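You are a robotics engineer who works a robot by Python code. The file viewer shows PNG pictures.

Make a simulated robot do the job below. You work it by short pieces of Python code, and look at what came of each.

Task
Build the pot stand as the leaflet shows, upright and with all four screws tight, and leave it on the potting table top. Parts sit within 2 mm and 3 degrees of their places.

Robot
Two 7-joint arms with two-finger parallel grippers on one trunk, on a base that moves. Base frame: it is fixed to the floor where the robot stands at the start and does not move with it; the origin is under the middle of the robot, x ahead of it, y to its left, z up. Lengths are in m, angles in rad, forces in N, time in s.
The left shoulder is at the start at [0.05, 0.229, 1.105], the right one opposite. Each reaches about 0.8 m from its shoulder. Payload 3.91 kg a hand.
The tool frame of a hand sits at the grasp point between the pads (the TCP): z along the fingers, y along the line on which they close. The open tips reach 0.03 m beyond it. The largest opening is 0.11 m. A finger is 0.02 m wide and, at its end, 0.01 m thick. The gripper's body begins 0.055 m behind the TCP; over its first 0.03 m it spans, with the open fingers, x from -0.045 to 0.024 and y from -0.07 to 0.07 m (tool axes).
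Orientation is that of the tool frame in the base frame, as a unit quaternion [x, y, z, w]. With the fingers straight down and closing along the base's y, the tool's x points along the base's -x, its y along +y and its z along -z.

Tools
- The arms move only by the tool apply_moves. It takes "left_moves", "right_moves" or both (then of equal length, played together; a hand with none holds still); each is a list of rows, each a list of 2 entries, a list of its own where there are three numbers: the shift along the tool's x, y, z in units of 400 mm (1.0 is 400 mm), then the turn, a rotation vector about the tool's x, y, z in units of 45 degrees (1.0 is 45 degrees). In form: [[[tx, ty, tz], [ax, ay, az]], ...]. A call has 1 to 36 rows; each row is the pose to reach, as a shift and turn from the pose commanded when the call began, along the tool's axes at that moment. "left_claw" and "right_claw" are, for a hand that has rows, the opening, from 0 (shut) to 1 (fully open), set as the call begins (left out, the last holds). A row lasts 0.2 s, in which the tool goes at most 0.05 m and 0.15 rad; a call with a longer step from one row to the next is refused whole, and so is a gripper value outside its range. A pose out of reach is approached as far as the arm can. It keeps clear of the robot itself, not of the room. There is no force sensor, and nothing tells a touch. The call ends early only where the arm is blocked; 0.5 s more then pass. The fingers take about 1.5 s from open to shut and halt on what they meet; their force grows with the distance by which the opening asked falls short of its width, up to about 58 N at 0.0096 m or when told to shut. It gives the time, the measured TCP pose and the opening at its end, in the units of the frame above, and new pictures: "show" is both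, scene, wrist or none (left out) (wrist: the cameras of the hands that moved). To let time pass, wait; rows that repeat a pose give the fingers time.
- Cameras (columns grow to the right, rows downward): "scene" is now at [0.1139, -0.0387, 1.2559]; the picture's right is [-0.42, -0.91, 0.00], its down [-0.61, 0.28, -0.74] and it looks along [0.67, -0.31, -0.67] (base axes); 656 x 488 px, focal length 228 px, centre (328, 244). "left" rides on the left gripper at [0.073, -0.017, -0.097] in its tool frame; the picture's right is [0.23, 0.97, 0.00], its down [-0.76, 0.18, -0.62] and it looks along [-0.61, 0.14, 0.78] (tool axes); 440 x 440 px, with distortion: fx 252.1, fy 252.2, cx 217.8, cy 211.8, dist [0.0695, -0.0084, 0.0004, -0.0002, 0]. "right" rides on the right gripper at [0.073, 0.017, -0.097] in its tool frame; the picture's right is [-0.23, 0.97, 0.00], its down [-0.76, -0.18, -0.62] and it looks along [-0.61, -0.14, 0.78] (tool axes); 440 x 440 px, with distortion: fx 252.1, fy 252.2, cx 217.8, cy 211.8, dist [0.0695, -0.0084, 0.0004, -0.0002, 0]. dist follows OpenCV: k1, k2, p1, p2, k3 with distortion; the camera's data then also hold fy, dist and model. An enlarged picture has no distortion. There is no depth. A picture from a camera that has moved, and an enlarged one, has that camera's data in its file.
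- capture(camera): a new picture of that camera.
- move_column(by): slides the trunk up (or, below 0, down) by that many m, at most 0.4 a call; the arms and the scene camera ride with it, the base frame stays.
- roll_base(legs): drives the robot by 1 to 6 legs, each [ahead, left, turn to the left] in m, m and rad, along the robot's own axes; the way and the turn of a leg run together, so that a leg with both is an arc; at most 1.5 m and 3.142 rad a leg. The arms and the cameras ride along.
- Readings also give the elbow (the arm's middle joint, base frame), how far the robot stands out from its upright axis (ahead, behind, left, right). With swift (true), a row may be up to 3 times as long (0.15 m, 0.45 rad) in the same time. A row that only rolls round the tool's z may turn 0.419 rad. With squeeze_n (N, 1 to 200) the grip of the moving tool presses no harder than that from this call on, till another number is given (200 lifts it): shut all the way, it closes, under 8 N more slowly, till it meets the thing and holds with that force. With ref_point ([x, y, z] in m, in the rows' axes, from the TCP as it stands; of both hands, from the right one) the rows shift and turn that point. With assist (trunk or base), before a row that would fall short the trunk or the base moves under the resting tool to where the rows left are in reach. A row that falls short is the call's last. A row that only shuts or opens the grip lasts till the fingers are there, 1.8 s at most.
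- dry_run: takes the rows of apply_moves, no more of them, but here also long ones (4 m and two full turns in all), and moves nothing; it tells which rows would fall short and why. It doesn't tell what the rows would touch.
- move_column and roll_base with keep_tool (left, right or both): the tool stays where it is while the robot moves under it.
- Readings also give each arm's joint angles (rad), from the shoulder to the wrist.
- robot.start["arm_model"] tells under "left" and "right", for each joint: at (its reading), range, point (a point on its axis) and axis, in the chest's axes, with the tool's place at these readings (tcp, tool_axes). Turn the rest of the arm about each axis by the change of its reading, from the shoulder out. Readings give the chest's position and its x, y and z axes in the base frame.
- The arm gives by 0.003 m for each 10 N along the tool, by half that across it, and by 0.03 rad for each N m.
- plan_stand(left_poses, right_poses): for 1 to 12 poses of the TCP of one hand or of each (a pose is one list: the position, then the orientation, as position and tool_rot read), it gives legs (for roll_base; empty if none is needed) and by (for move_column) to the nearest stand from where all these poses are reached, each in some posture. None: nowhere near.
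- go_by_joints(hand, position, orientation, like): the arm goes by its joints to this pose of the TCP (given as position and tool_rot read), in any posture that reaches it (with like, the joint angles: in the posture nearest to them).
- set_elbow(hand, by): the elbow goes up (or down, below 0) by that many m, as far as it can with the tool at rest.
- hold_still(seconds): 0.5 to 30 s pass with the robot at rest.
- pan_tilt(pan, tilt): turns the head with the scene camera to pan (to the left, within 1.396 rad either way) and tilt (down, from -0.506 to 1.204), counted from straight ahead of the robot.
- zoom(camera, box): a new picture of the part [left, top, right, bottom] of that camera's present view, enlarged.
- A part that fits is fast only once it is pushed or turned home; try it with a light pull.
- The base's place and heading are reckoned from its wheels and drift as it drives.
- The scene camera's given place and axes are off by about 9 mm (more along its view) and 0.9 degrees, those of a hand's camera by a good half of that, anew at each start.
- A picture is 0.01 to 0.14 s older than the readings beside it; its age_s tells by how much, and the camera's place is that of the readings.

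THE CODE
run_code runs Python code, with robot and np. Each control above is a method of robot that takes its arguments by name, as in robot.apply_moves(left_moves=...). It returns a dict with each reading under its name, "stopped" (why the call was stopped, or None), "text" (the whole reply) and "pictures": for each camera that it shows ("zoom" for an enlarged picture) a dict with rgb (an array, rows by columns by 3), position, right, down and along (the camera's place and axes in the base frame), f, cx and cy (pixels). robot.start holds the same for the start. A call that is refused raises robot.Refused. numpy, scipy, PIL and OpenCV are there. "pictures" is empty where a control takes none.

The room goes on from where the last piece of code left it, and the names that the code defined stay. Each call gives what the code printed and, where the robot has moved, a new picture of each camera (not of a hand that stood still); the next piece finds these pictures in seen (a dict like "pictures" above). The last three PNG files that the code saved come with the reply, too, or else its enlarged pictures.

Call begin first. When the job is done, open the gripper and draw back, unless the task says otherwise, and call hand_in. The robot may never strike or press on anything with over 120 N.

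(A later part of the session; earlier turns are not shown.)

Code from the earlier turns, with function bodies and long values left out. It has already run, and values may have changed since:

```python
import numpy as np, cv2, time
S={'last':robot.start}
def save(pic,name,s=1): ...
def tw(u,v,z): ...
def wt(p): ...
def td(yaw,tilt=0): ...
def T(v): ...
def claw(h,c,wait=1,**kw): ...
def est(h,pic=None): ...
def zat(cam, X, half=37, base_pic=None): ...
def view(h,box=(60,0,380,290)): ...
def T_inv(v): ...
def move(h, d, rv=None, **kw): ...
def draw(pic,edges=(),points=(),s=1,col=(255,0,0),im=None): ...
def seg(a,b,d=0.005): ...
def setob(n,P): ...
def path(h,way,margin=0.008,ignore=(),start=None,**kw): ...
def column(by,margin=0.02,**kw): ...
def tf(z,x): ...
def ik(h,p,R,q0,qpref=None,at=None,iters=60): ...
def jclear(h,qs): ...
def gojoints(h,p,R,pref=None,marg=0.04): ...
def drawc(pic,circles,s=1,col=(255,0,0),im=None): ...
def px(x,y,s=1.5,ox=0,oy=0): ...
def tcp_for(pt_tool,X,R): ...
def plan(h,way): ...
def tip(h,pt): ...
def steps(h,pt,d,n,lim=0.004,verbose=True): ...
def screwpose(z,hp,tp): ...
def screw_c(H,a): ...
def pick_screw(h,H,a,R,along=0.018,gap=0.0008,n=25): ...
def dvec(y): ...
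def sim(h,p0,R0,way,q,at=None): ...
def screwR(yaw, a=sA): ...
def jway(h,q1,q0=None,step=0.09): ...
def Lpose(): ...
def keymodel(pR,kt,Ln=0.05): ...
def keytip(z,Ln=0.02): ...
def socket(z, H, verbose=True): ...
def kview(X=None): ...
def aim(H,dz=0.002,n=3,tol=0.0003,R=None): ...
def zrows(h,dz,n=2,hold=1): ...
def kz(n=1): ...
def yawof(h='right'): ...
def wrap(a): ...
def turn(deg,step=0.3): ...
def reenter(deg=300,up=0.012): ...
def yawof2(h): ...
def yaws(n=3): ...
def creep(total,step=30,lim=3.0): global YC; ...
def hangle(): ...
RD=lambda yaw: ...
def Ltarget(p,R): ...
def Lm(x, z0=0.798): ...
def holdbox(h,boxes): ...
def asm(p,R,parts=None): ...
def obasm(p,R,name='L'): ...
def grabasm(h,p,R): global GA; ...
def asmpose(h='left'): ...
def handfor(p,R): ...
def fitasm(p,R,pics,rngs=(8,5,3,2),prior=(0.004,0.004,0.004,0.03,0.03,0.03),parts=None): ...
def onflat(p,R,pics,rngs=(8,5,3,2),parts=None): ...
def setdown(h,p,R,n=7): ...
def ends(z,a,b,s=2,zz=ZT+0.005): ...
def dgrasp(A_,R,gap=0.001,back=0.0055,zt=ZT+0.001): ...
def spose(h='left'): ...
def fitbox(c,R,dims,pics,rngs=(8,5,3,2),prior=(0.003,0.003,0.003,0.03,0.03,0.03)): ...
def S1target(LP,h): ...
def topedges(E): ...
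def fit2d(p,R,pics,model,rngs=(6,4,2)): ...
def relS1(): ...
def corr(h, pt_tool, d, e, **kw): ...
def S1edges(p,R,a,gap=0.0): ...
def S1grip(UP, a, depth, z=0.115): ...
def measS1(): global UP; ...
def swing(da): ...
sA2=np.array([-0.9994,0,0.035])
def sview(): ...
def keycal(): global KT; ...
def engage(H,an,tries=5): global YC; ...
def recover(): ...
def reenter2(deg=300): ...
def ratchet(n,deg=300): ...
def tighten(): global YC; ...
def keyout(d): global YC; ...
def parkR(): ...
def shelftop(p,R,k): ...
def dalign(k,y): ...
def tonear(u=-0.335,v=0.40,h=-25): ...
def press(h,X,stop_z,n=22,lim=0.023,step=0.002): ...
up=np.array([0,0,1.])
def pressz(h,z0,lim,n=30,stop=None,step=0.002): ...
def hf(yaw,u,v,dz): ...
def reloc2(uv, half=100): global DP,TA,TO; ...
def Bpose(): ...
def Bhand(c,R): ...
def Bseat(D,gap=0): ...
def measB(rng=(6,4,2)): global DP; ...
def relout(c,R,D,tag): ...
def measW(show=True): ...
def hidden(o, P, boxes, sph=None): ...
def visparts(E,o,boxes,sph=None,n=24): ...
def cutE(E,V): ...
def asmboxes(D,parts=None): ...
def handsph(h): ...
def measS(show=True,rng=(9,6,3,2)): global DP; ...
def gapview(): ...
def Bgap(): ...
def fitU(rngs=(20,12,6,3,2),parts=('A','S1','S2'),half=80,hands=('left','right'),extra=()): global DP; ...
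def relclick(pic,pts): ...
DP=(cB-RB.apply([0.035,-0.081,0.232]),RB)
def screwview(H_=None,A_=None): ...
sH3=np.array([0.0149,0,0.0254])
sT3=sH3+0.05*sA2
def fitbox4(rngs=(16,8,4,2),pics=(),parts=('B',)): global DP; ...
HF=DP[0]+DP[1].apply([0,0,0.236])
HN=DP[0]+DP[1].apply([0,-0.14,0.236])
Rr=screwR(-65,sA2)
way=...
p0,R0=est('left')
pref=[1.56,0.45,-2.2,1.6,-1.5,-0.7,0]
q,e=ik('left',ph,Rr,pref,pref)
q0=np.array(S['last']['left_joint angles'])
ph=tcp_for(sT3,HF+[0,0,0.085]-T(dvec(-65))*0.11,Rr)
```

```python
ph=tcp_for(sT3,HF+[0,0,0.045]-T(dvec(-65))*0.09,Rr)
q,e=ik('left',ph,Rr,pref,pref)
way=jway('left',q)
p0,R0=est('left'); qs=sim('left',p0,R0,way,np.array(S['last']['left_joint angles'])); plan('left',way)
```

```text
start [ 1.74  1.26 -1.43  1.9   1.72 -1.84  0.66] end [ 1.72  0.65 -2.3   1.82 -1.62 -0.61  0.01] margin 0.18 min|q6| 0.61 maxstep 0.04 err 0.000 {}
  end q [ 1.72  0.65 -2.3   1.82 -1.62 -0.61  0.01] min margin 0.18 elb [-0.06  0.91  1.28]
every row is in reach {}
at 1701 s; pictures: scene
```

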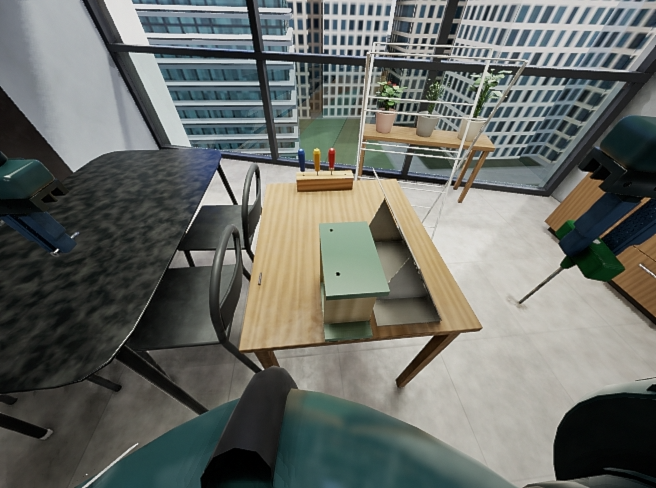

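```python
path('left',way,hold=1)
path('left',[(tcp_for(sT3,HF+[0,0,0.025],Rr),Rr),(tcp_for(sT3,HF+[0,0,0.006],Rr),Rr)],vmax=0.02,hold=1)
def insview(H_):
    z=view('left',(160,130,280,250)); p,R=z['tcp']
    a=drawc(z,screw_c(p+R.apply(sH3),R.apply(sA2))+[(H_,up,0.0052)],s=1.5)
    zs=zat('scene',H_+[0,0,0.012],16); b=drawc(zs,screw_c(p+R.apply(sH3),R.apply(sA2))[2:]+[(H_,up,0.0052)],s=1.352)
    save(np.concatenate([a,b[:660]],1),'a.png'); return z,zs
z,zs=insview(HF)
```

```text
left uvz [0.1427 0.5314 1.0977] z [ 0.422 -0.906 -0.036] y [-0.907 -0.422  0.   ] w 0.0059 q [ 1.62  0.71 -2.17  1.82 -1.71 -0.52  0.03] elb [-0.07  0.92  1.26]
clear {'L': (0.023, 'hand')}
left uvz [0.1807 0.4483 1.0602] z [ 0.422 -0.906 -0.033] y [-0.906 -0.422 -0.   ] w 0.0059 q [ 1.51  0.42 -2.1   1.54 -1.6  -0.52 -0.02] elb [-0.02  0.84  1.23]
at 1711 s; pictures: scene, left, a.png
```

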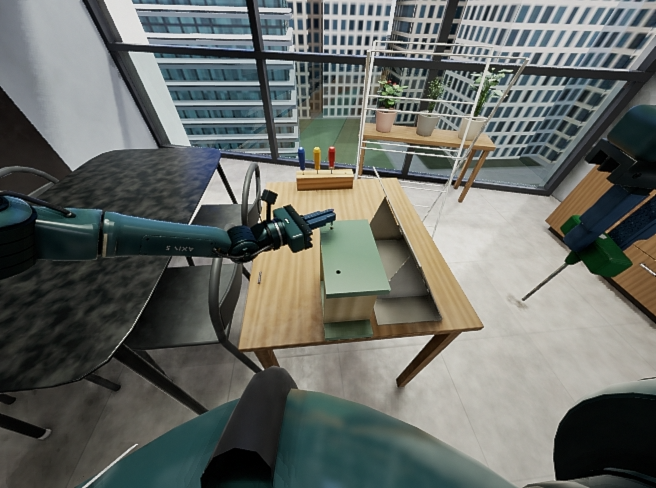

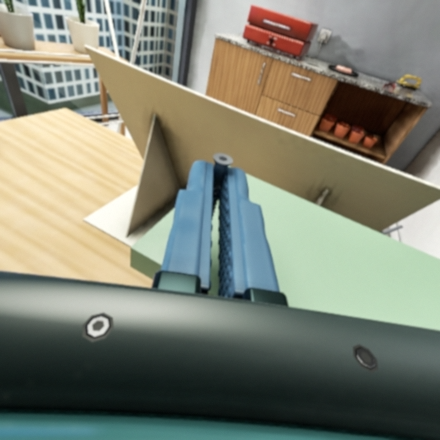

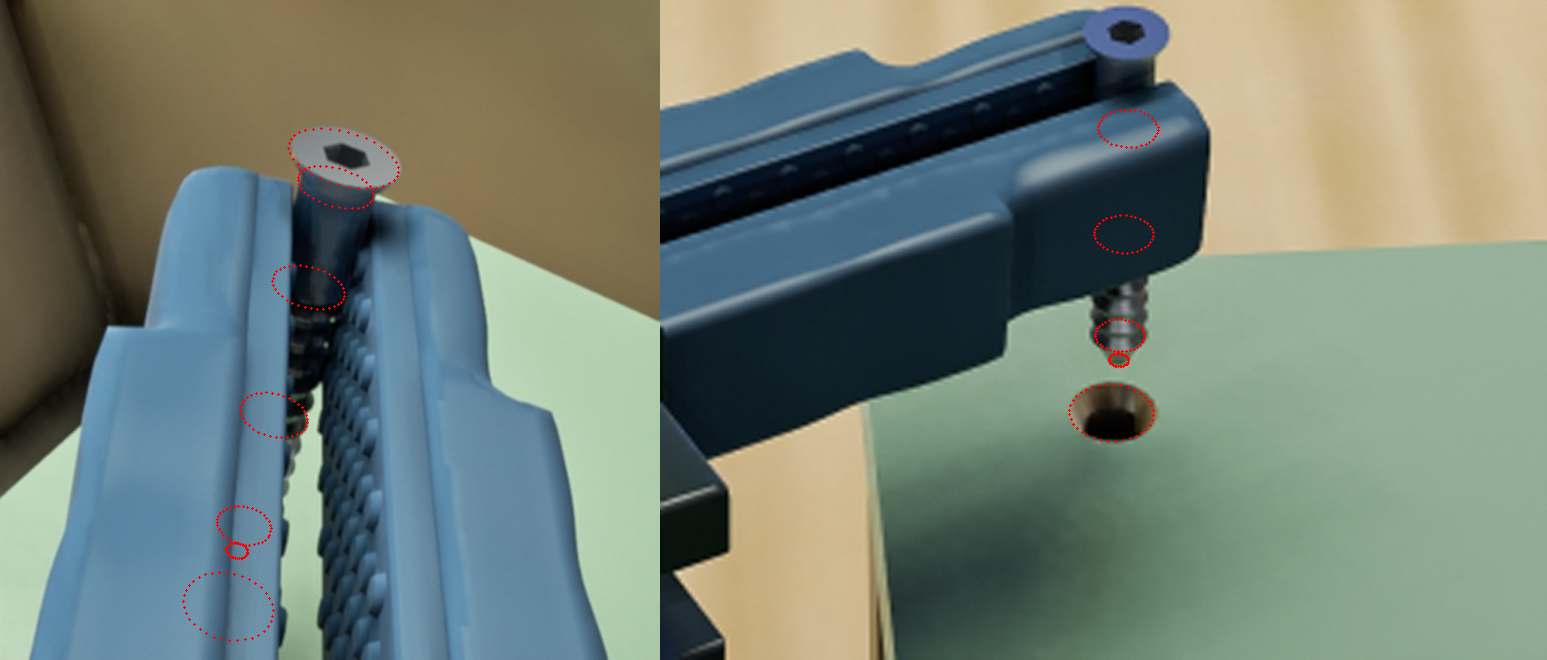

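```python
def insert(H_):
    d=T_inv(H_-tip('left',sT3)); print((d*1e3).round(1))
    move('left',[d[0],d[1],d[2]+0.002],quiet=True,hold=1,margin=-1)
    d=T_inv(H_-tip('left',sT3)); print((d*1e3).round(1))
    move('left',[d[0]*0.6,d[1]*0.6,0],quiet=True,hold=1,margin=-1)
    dev=steps('left',sT3,[0,0,-0.003],6,lim=0.003)
    if np.linalg.norm(dev)<0.003: dev=steps('left',sT3,[0,0,-0.0015],4,lim=0.002)
    print('depth %.1f'%((H_[2]-tip('left',sT3)[2])*1e3),S['last']['left_grip_width'])
insert(HF); z,zs=insview(HF)
```

```text
[-1.   0.8 -7.7]
[ 0.3 -0.7 -0.8]
0 [0.1908 0.4251 1.0153] dev mm [-0.2 -1.4  1. ]
1 [0.1912 0.4248 1.0119] dev mm [ 0.1 -1.7  0.5]
2 [0.1917 0.4251 1.0094] dev mm [ 0.7 -1.5  1.1]
3 [0.1925 0.4257 1.0089] dev mm [ 1.5 -0.9  3.6]
depth 7.4 0.0059
at 1714 s; pictures: scene, left, a.png
```

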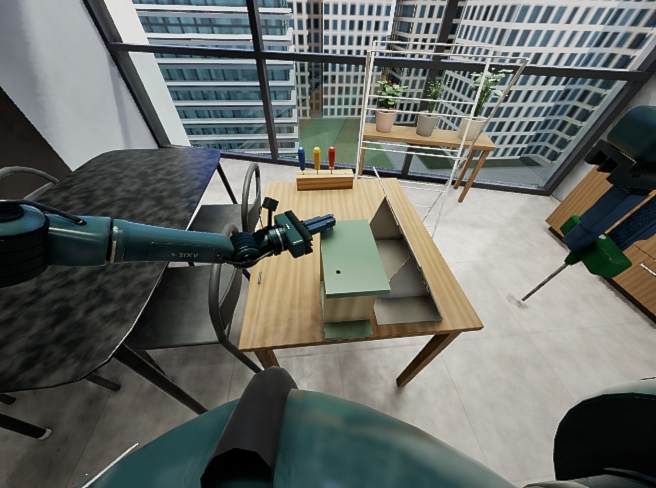

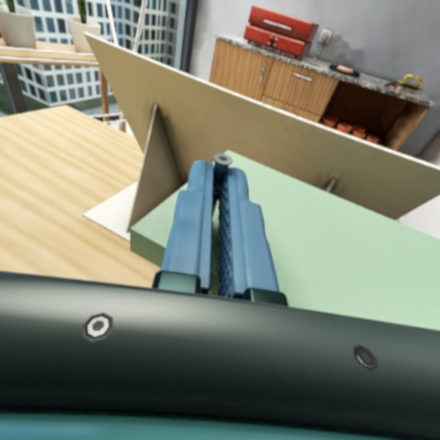

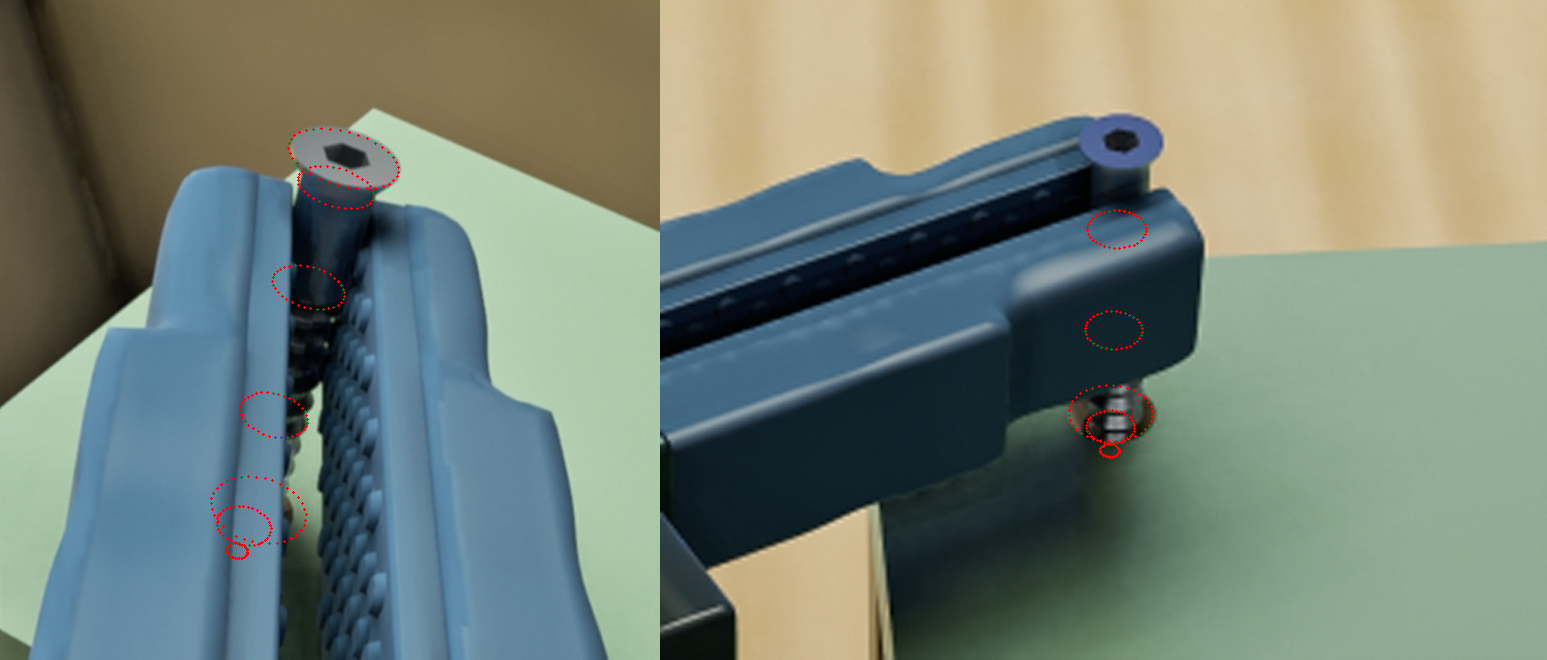

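```python
move('left',[0,0.0009,0.004],quiet=True,hold=1,margin=-1); print(wt(tip('left',sT3)))
dev=steps('left',sT3,[0,0,-0.002],9,lim=0.0028)
print('depth %.1f'%((HF[2]-tip('left',sT3)[2])*1e3),S['last']['left_grip_width']); z,zs=insview(HF)
```

```text
[0.1916 0.4259 1.0079]
0 [0.1916 0.4259 1.009 ] dev mm [0.1 0.  3.1]
depth 7.3 0.0059
at 1715 s; pictures: scene, left, a.png
```

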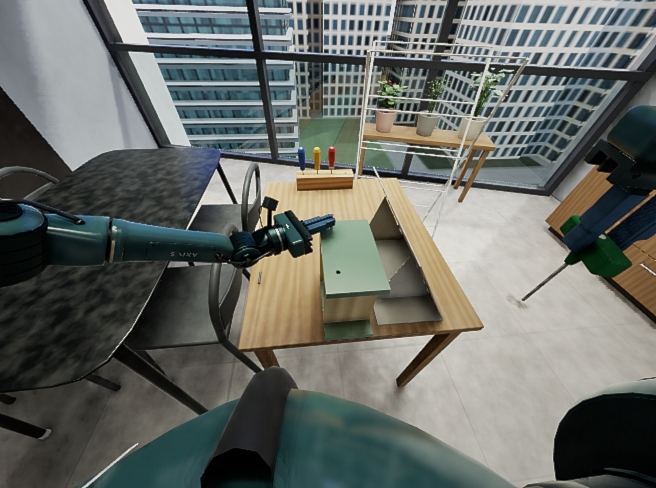

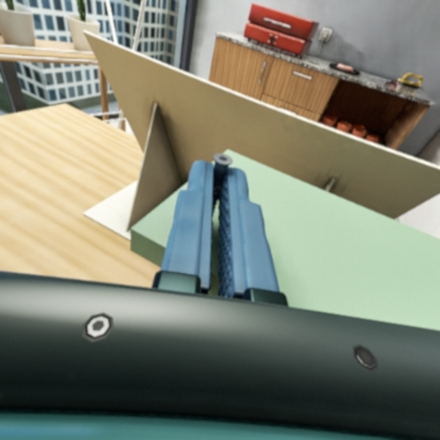

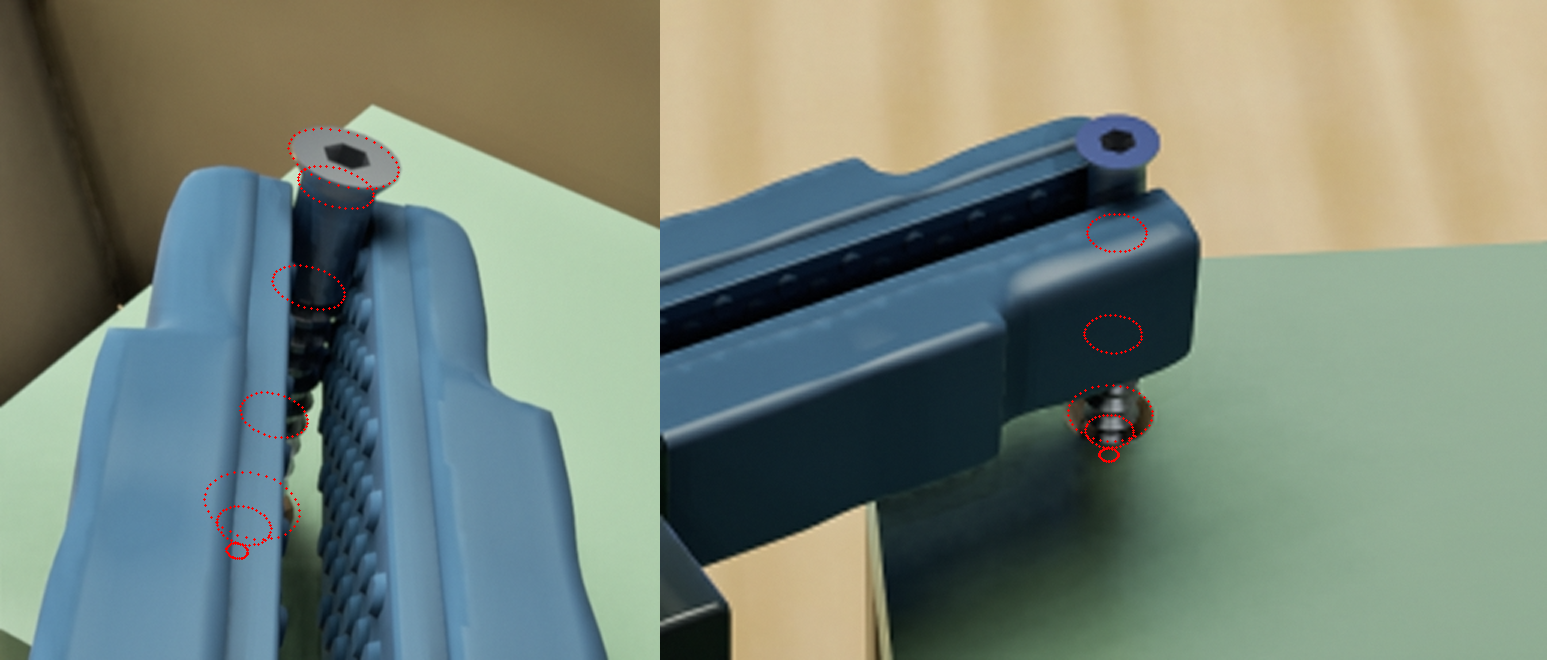

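```python
move('left',[0,0,0.0115],vmax=0.006,quiet=True,hold=1,margin=-1); print(wt(tip('left',sT3)))
def holeW(yy):
    z=view('left',(60,60,440,440-60+60-0)) if False else view('left',(80,0,440,360)); p,R=z['tcp']
    E=lambda p_,R_:[e for e in asm(p_,R_,['B'])]
    D=fit2d(*DP,[z],E,rngs=(6,4,2)); Hh=D[0]+D[1].apply([0,yy,0.236])
    t=p+R.apply(sT3); print('wrist: hole-tip uv',(T_inv(Hh-t)*1e3).round(1),'tool',(R.inv().apply(Hh-t)*1e3).round(1))
    return draw(z,asm(*D,['B']),s=2)
save(holeW(0),'b.png'); z,zs=insview(HF)
```

```text
[0.1903 0.426  1.0193]
n 60 med px 0.21
fit2d [0.4 0.2] 0.39
wrist: hole-tip uv [ 1.4  0.1 -3. ] tool [-3.  -1.3  0.6]
at 1716 s; pictures: scene, left, b.png, a.png
```

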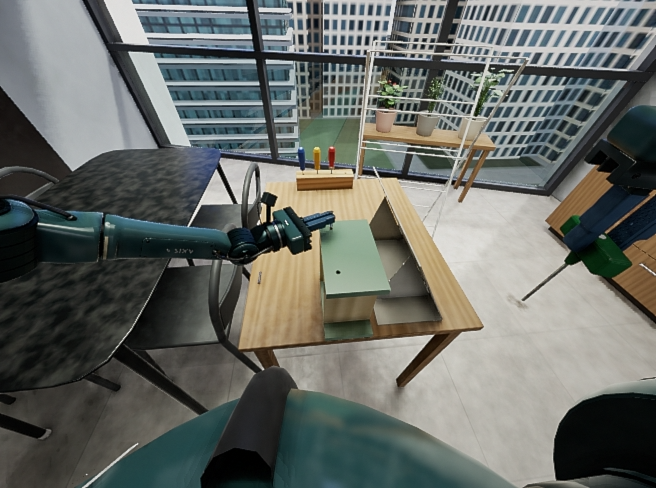

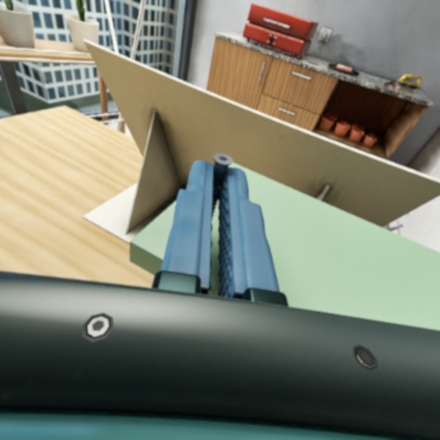

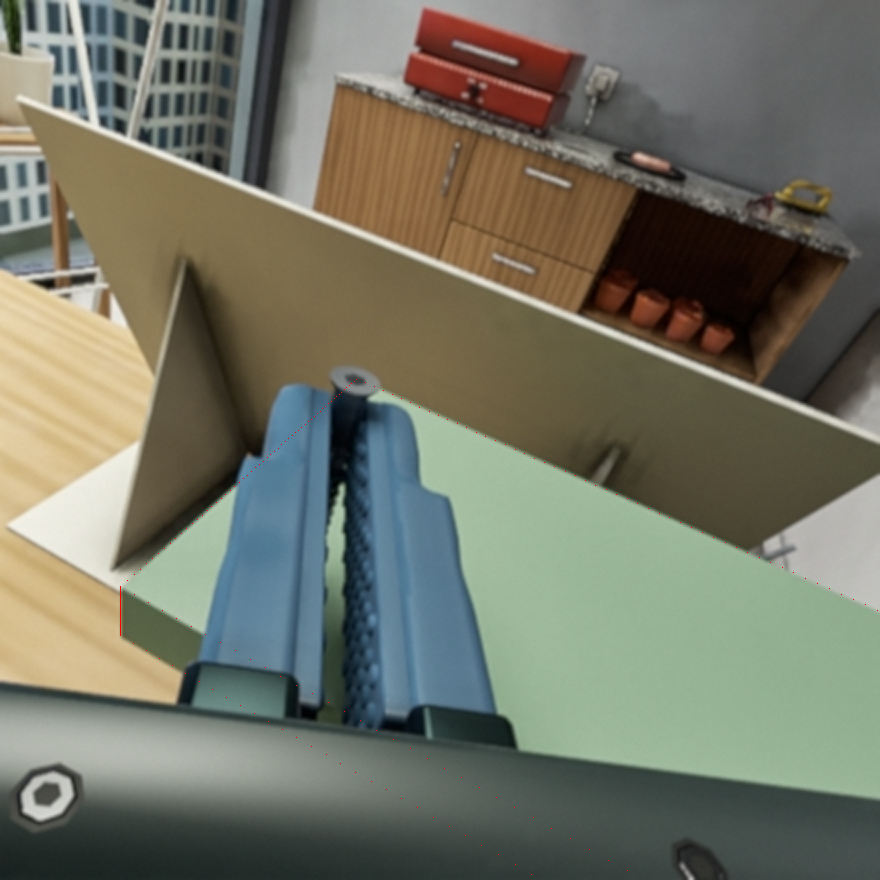

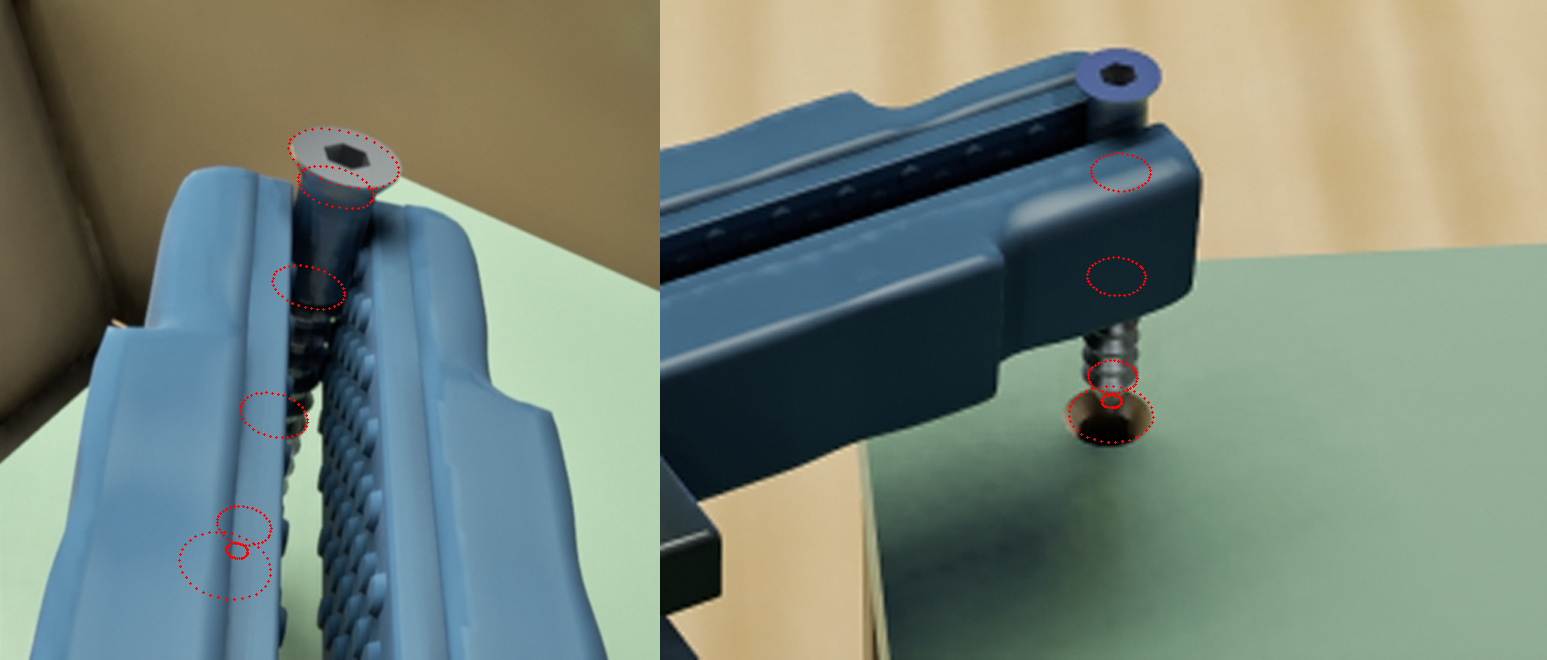

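```python
move('left',[0.0013,0,0],quiet=True,hold=1,margin=-1); holeW(0)
dev=steps('left',sT3,[0,0,-0.0025],11,lim=0.003)
print('depth %.1f'%((HF[2]-tip('left',sT3)[2])*1e3),S['last']['left_grip_width']); z,zs=insview(HF)
```

```text
n 58 med px 0.19
fit2d [ 0.6 -0.3] 0.26
wrist: hole-tip uv [ 0.3  0.3 -2.5] tool [-2.5 -0.4 -0. ]
0 [0.1924 0.4265 1.017 ] dev mm [0.8 1.1 0.7]
1 [0.1923 0.4264 1.0138] dev mm [0.8 1.1 0. ]
2 [0.1918 0.4264 1.0114] dev mm [0.2 1.  0.1]
3 [0.1917 0.4258 1.0085] dev mm [ 0.1  0.4 -0.3]
4 [0.1925 0.4262 1.006 ] dev mm [ 0.9  0.8 -0.3]
5 [0.1923 0.4257 1.0041] dev mm [0.8 0.3 0.3]
6 [0.192  0.4258 1.0018] dev mm [0.4 0.5 0.6]
7 [0.1924 0.4265 0.9996] dev mm [0.8 1.1 0.8]
8 [0.1924 0.4261 0.9963] dev mm [0.8 0.7 0. ]
9 [0.1921 0.4261 0.995 ] dev mm [0.5 0.7 1.2]
10 [0.1918 0.4256 0.9947] dev mm [0.3 0.3 3.4]
depth 21.6 0.0059
at 1722 s; pictures: scene, left, a.png
```

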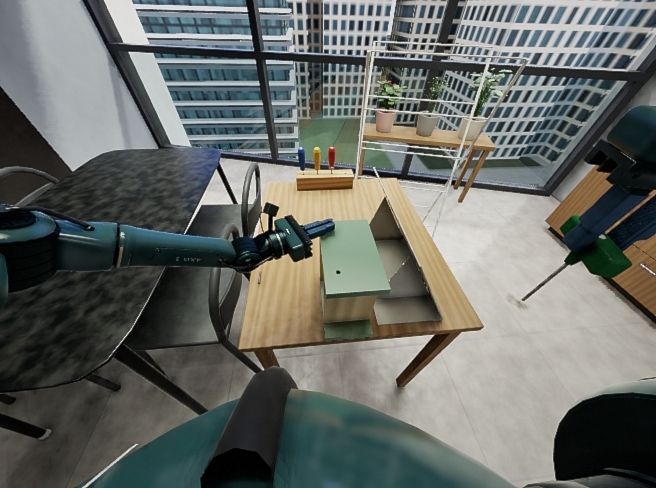

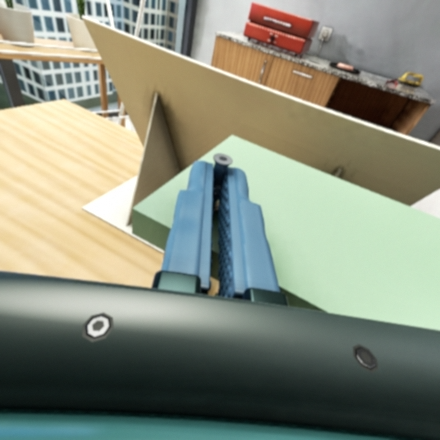

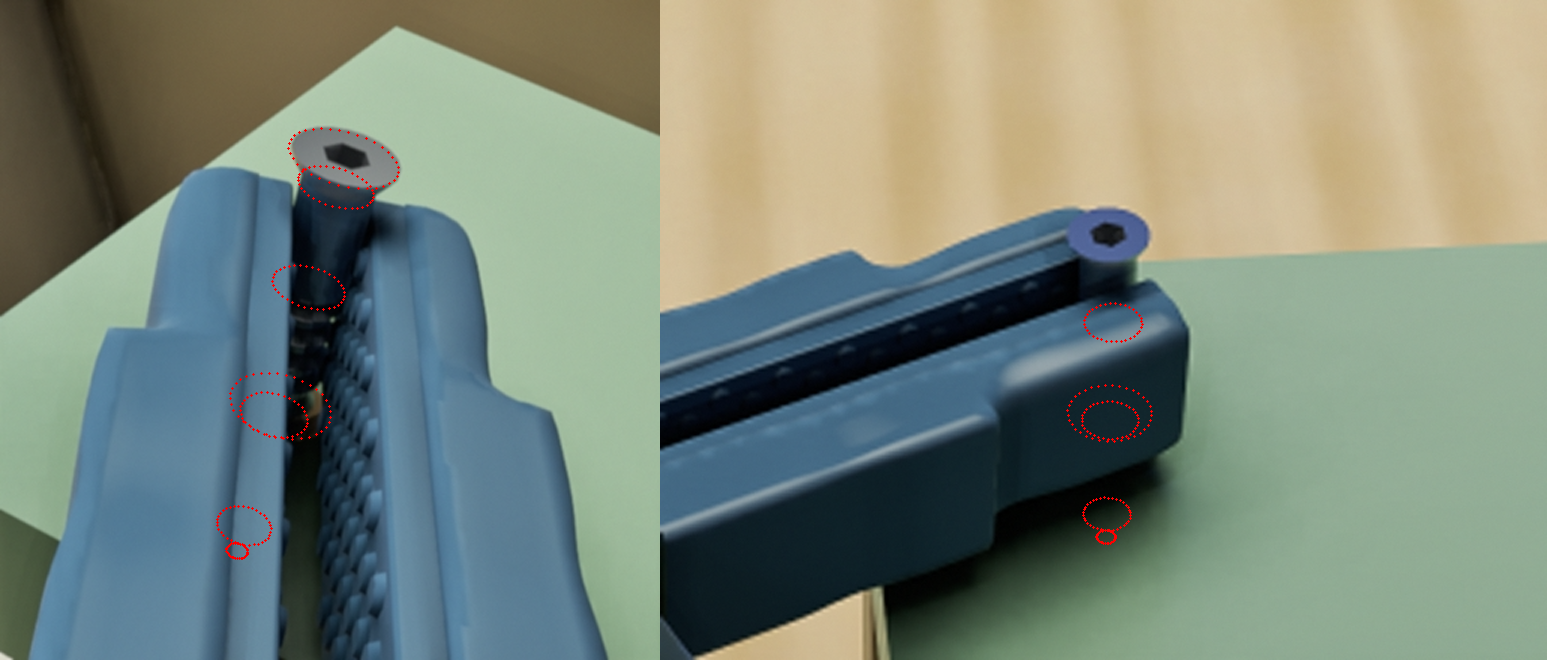

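```python
move('left',[0,0,0.003],quiet=True,hold=1,margin=-1)
claw('left',0.2,wait=2)
move('left',list(-dvec(-65)*0.035+[0,0,0.006]),vmax=0.012,quiet=True,margin=-1)
move('left',list(-dvec(-65)*0.04+[0,0,0.05]),vmax=0.03,quiet=True,hold=1,margin=-1)
setob('scr',seg(wt(HF),wt(HF)+[0,0,0.03],0.005))
save(zat('scene',HF+[0,0,0.012],16)['rgb'],'a.png')
column(-0.07)
pp=tw(0.17,0.70,1.06); R=td(0,0)
q,e=ik('left',pp,R,[1.6,0.6,-1.8,1.6,1.7,-1.4,0.8],[1.6,0.6,-1.8,1.6,1.7,-1.4,0.8]); print(q.round(2),e)
way=jway('left',q)+[(tw(0.24,0.652,0.86),R)]
plan('left',way+[(tw(0.225,0.652,0.812),R)])
```

```text
chest 1.1845 None {'L': (0.026, 'left')}
[ 1.81  0.63 -1.73  1.43  1.76 -1.58  0.78] 1.3877787807814457e-17
  end q [ 1.13  0.26 -1.28  0.85  1.14 -1.41  0.56] min margin 0.09 elb [-0.03  0.79  1.06]
every row is in reach {'chair': (0.03, 'hand'), 'L': (0.028, 'finger')}
at 1727 s; pictures: scene, right, left, a.png
```

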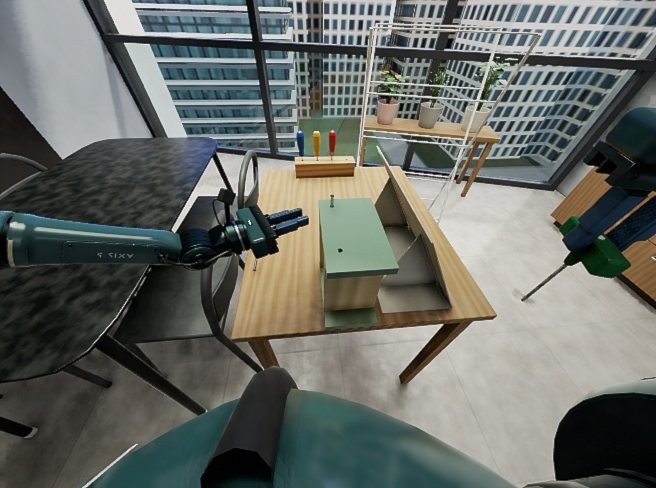

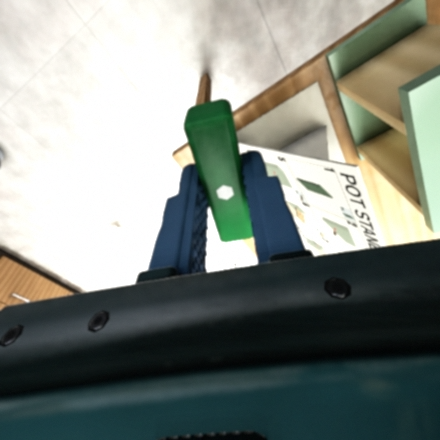

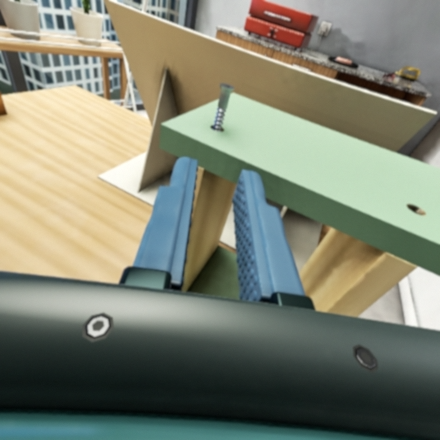

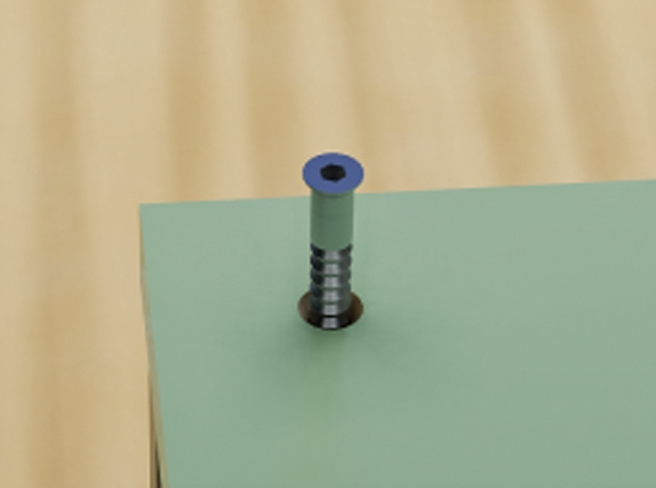

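```python
path('left',way,vmax=0.04,claw=0.2,hold=1)
z=view('left',(120,20,320,220)); save(cv2.resize(z['rgb'],None,fx=2,fy=2,interpolation=cv2.INTER_CUBIC),'a.png')
```

```text
clear {'L': (0.027, 'finger')}
left uvz [0.2421 0.6525 0.8602] z [ 0.002  0.001 -1.   ] y [-0.002  1.     0.001] w 0.0215 q [ 1.25  0.26 -1.35  0.84  1.25 -1.46  0.56] elb [-0.02  0.79  1.09]
at 1737 s; pictures: scene, left, a.png
```

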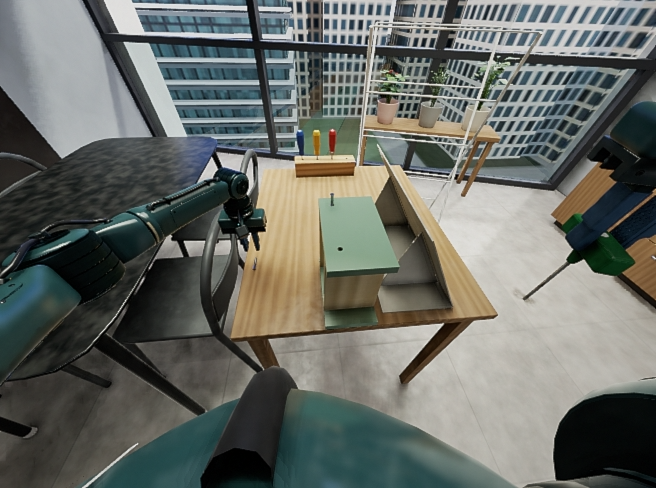

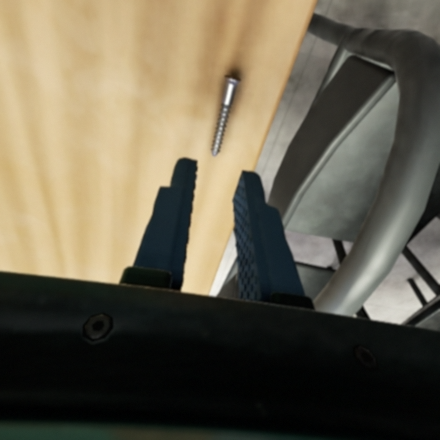

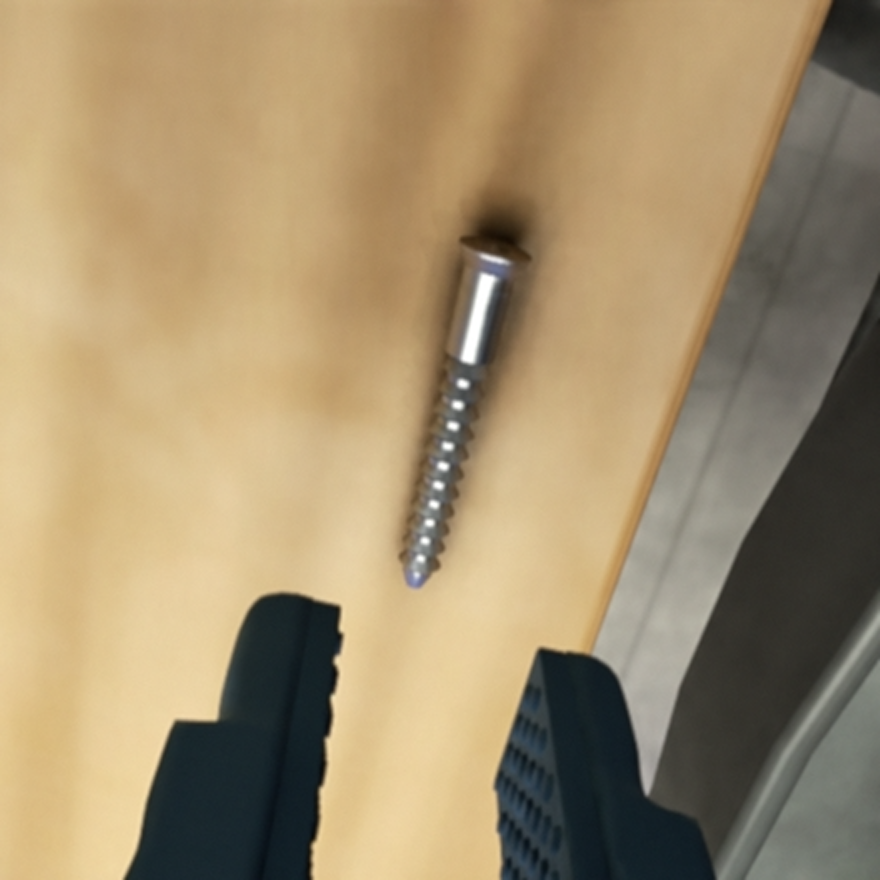

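```python
Hs,a_s,Ls=screwpose(z,px(495,250,2),px(415,585,2)); yw=np.degrees(np.arctan2(*T_inv(a_s)[1::-1])); print(wt(Hs),T_inv(a_s),Ls,yw)
inh=pick_screw('left',Hs,a_s,td(yw,0),along=0.0145,n=30); print(inh)
z,im=screwview(sH3); save(im,'a.png')
path('left',[(tw(0.17,0.66,1.06),td(0,0))],vmax=0.04)
column(1.26-S['last']['chest position'][2])
Rr=screwR(-35,sA2); ph=tcp_for(sT3,HN+[0,0,0.05]-T(dvec(-35))*0.03+T([0,0.03,0]),Rr)
pref=[1.4,0.45,-2.0,2.1,-0.7,-1.2,-1.3]
q,e=ik('left',ph,Rr,pref,pref); print(q.round(2),e)
way=jway('left',q); plan('left',way+[(tcp_for(sT3,HN+[0,0,0.02],Rr),Rr),(tcp_for(sT3,HN-[0,0,0.022],Rr),Rr)])
```

```text
[0.2018 0.6525 0.785 ] [ 0.9994  0.008  -0.0322] 0.04961538786208507 0.45625389133285504
left uvz [0.2165 0.6553 0.8203] z [ 0.003 -0.008 -1.   ] y [-0.011  1.    -0.008] w 0.0215 q [ 1.16  0.32 -1.36  0.96  1.22 -1.4   0.63] elb [-0.04  0.81  1.07]
w 0.0057
w 0.0059
(array([0.0138, 0.0011, 0.0263]), array([-0.9995, -0.001 ,  0.0331]))
left uvz [0.17   0.6593 1.0594] z [-0.002  0.004 -1.   ] y [-0.001  1.     0.004] w 0.0059 q [ 1.55  0.52 -1.31  1.4   1.51 -1.82  0.87] elb [-0.03  0.87  1.18]
chest 1.2568 None {}
[ 1.33  0.52 -2.03  2.41 -0.59 -1.39 -1.36] 2.1688900131555367e-16
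  end q [ 1.68 -0.1  -2.54  2.09 -0.34 -1.67 -0.67] min margin 0.02 elb [-0.    0.69  1.28]
every row is in reach {'L': (0.003, 'finger')}
at 1747 s; pictures: scene, right, left, a.png
```

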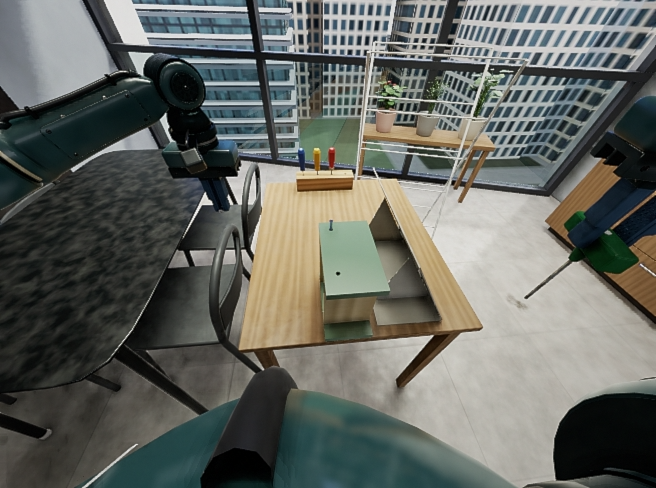

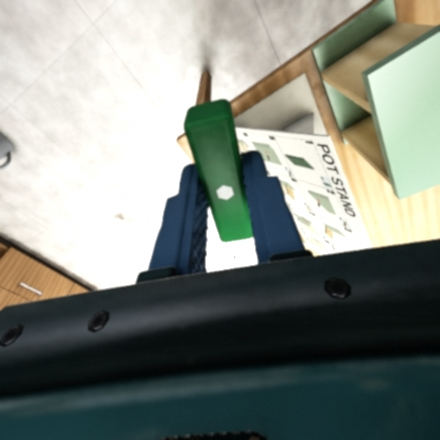

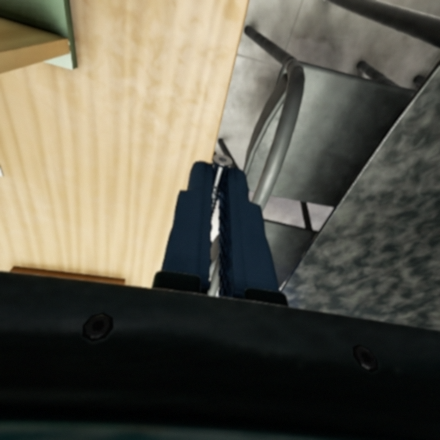

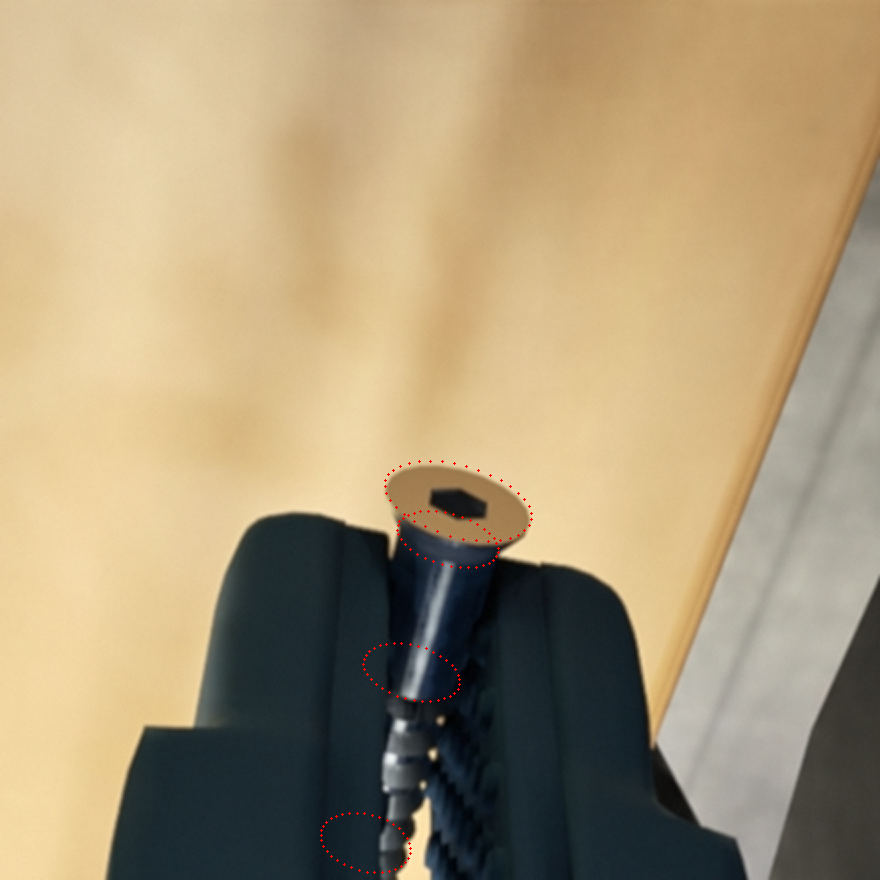

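```python
sH3=np.array([0.0146,0,0.0256]); sT3=sH3+0.05*sA2
p0,R0=est('left'); q0=np.array(S['last']['left_joint angles'])
for yw,pref in ((-45,[1.3,0.6,-1.9,2.2,-0.8,-0.9,-1.2]),(-55,[1.3,0.7,-1.9,2.2,-1.0,-0.7,-1.0]),(-65,[1.3,0.8,-2.0,2.1,-1.3,-0.55,-0.7])):
    Rr=screwR(yw,sA2); ph=tcp_for(sT3,HN+[0,0,0.05]+T([0.03,0.07,0]),Rr)
    q,e=ik('left',ph,Rr,pref,pref); print(yw,q.round(2),e)
    qs=sim('left',p0,R0,jway('left',q)+[(tcp_for(sT3,HN+[0,0,0.02],Rr),Rr),(tcp_for(sT3,HN-[0,0,0.022],Rr),Rr)],q0)
```

```text
-45 [ 1.37  0.77 -1.95  2.27 -0.68 -0.83 -1.21] 3.5910032976715276e-16
  start [ 1.57  0.52 -1.33  1.4   1.52 -1.81  0.87] end [ 1.52  0.24 -2.38  2.09 -0.69 -1.31 -0.9 ] margin 0.14 min|q6| 1.09 maxstep 0.05 err 0.000 {'L': (0.004, 'finger')}
-55 [ 1.4   0.84 -1.94  2.2  -0.9  -0.56 -0.99] 5.551115123125783e-17
  start [ 1.57  0.52 -1.33  1.4   1.52 -1.81  0.87] end [ 1.5   0.39 -2.33  2.06 -0.91 -1.02 -0.84] margin 0.21 min|q6| 0.81 maxstep 0.05 err 0.000 {'L': (0.004, 'finger')}
-65 [ 1.44  0.87 -1.95  2.1  -1.4  -0.37 -0.46] 5.594315114139762e-17
  start [ 1.57  0.52 -1.33  1.4   1.52 -1.81  0.87] end [ 1.54  0.43 -2.34  1.99 -1.16 -0.84 -0.61] margin 0.19 min|q6| 0.67 maxstep 0.06 err 0.000 {'L': (0.004, 'finger')}
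at 1747 s; pictures: none, as the robot has not moved
```

```python
yw,pref=-55,[1.3,0.7,-1.9,2.2,-1.0,-0.7,-1.0]
Rr=screwR(yw,sA2); ph=tcp_for(sT3,HN+[0,0,0.05]+T([0.03,0.07,0]),Rr)
q,e=ik('left',ph,Rr,pref,pref)
path('left',jway('left',q),hold=1)
path('left',[(tcp_for(sT3,HN+[0,0,0.02],Rr),Rr),(tcp_for(sT3,HN+[0,0,0.004],Rr),Rr)],vmax=0.02,hold=1)
save(holeW(-0.14),'b.png'); z,zs=insview(HN)
```

```text
left uvz [0.0656 0.5191 1.1033] z [ 0.57  -0.821 -0.032] y [-0.822 -0.57   0.001] w 0.0059 q [ 1.61  0.77 -2.18  2.2  -0.96 -0.69 -0.81] elb [-0.08  0.94  1.25]
clear {'L': (0.029, 'hand')}
left uvz [0.0369 0.4482 1.0565] z [ 0.576 -0.817 -0.038] y [-0.817 -0.576 -0.006] w 0.0059 q [ 1.44  0.48 -2.17  2.12 -0.84 -0.91 -0.99] elb [-0.03  0.86  1.21]
n 91 med px 0.35
fit2d [-0.7  1.1] 0.38
wrist: hole-tip uv [-2.1  0.3 -3.9] tool [-3.9  1.6 -1.2]
at 1758 s; pictures: scene, left, b.png, a.png
```

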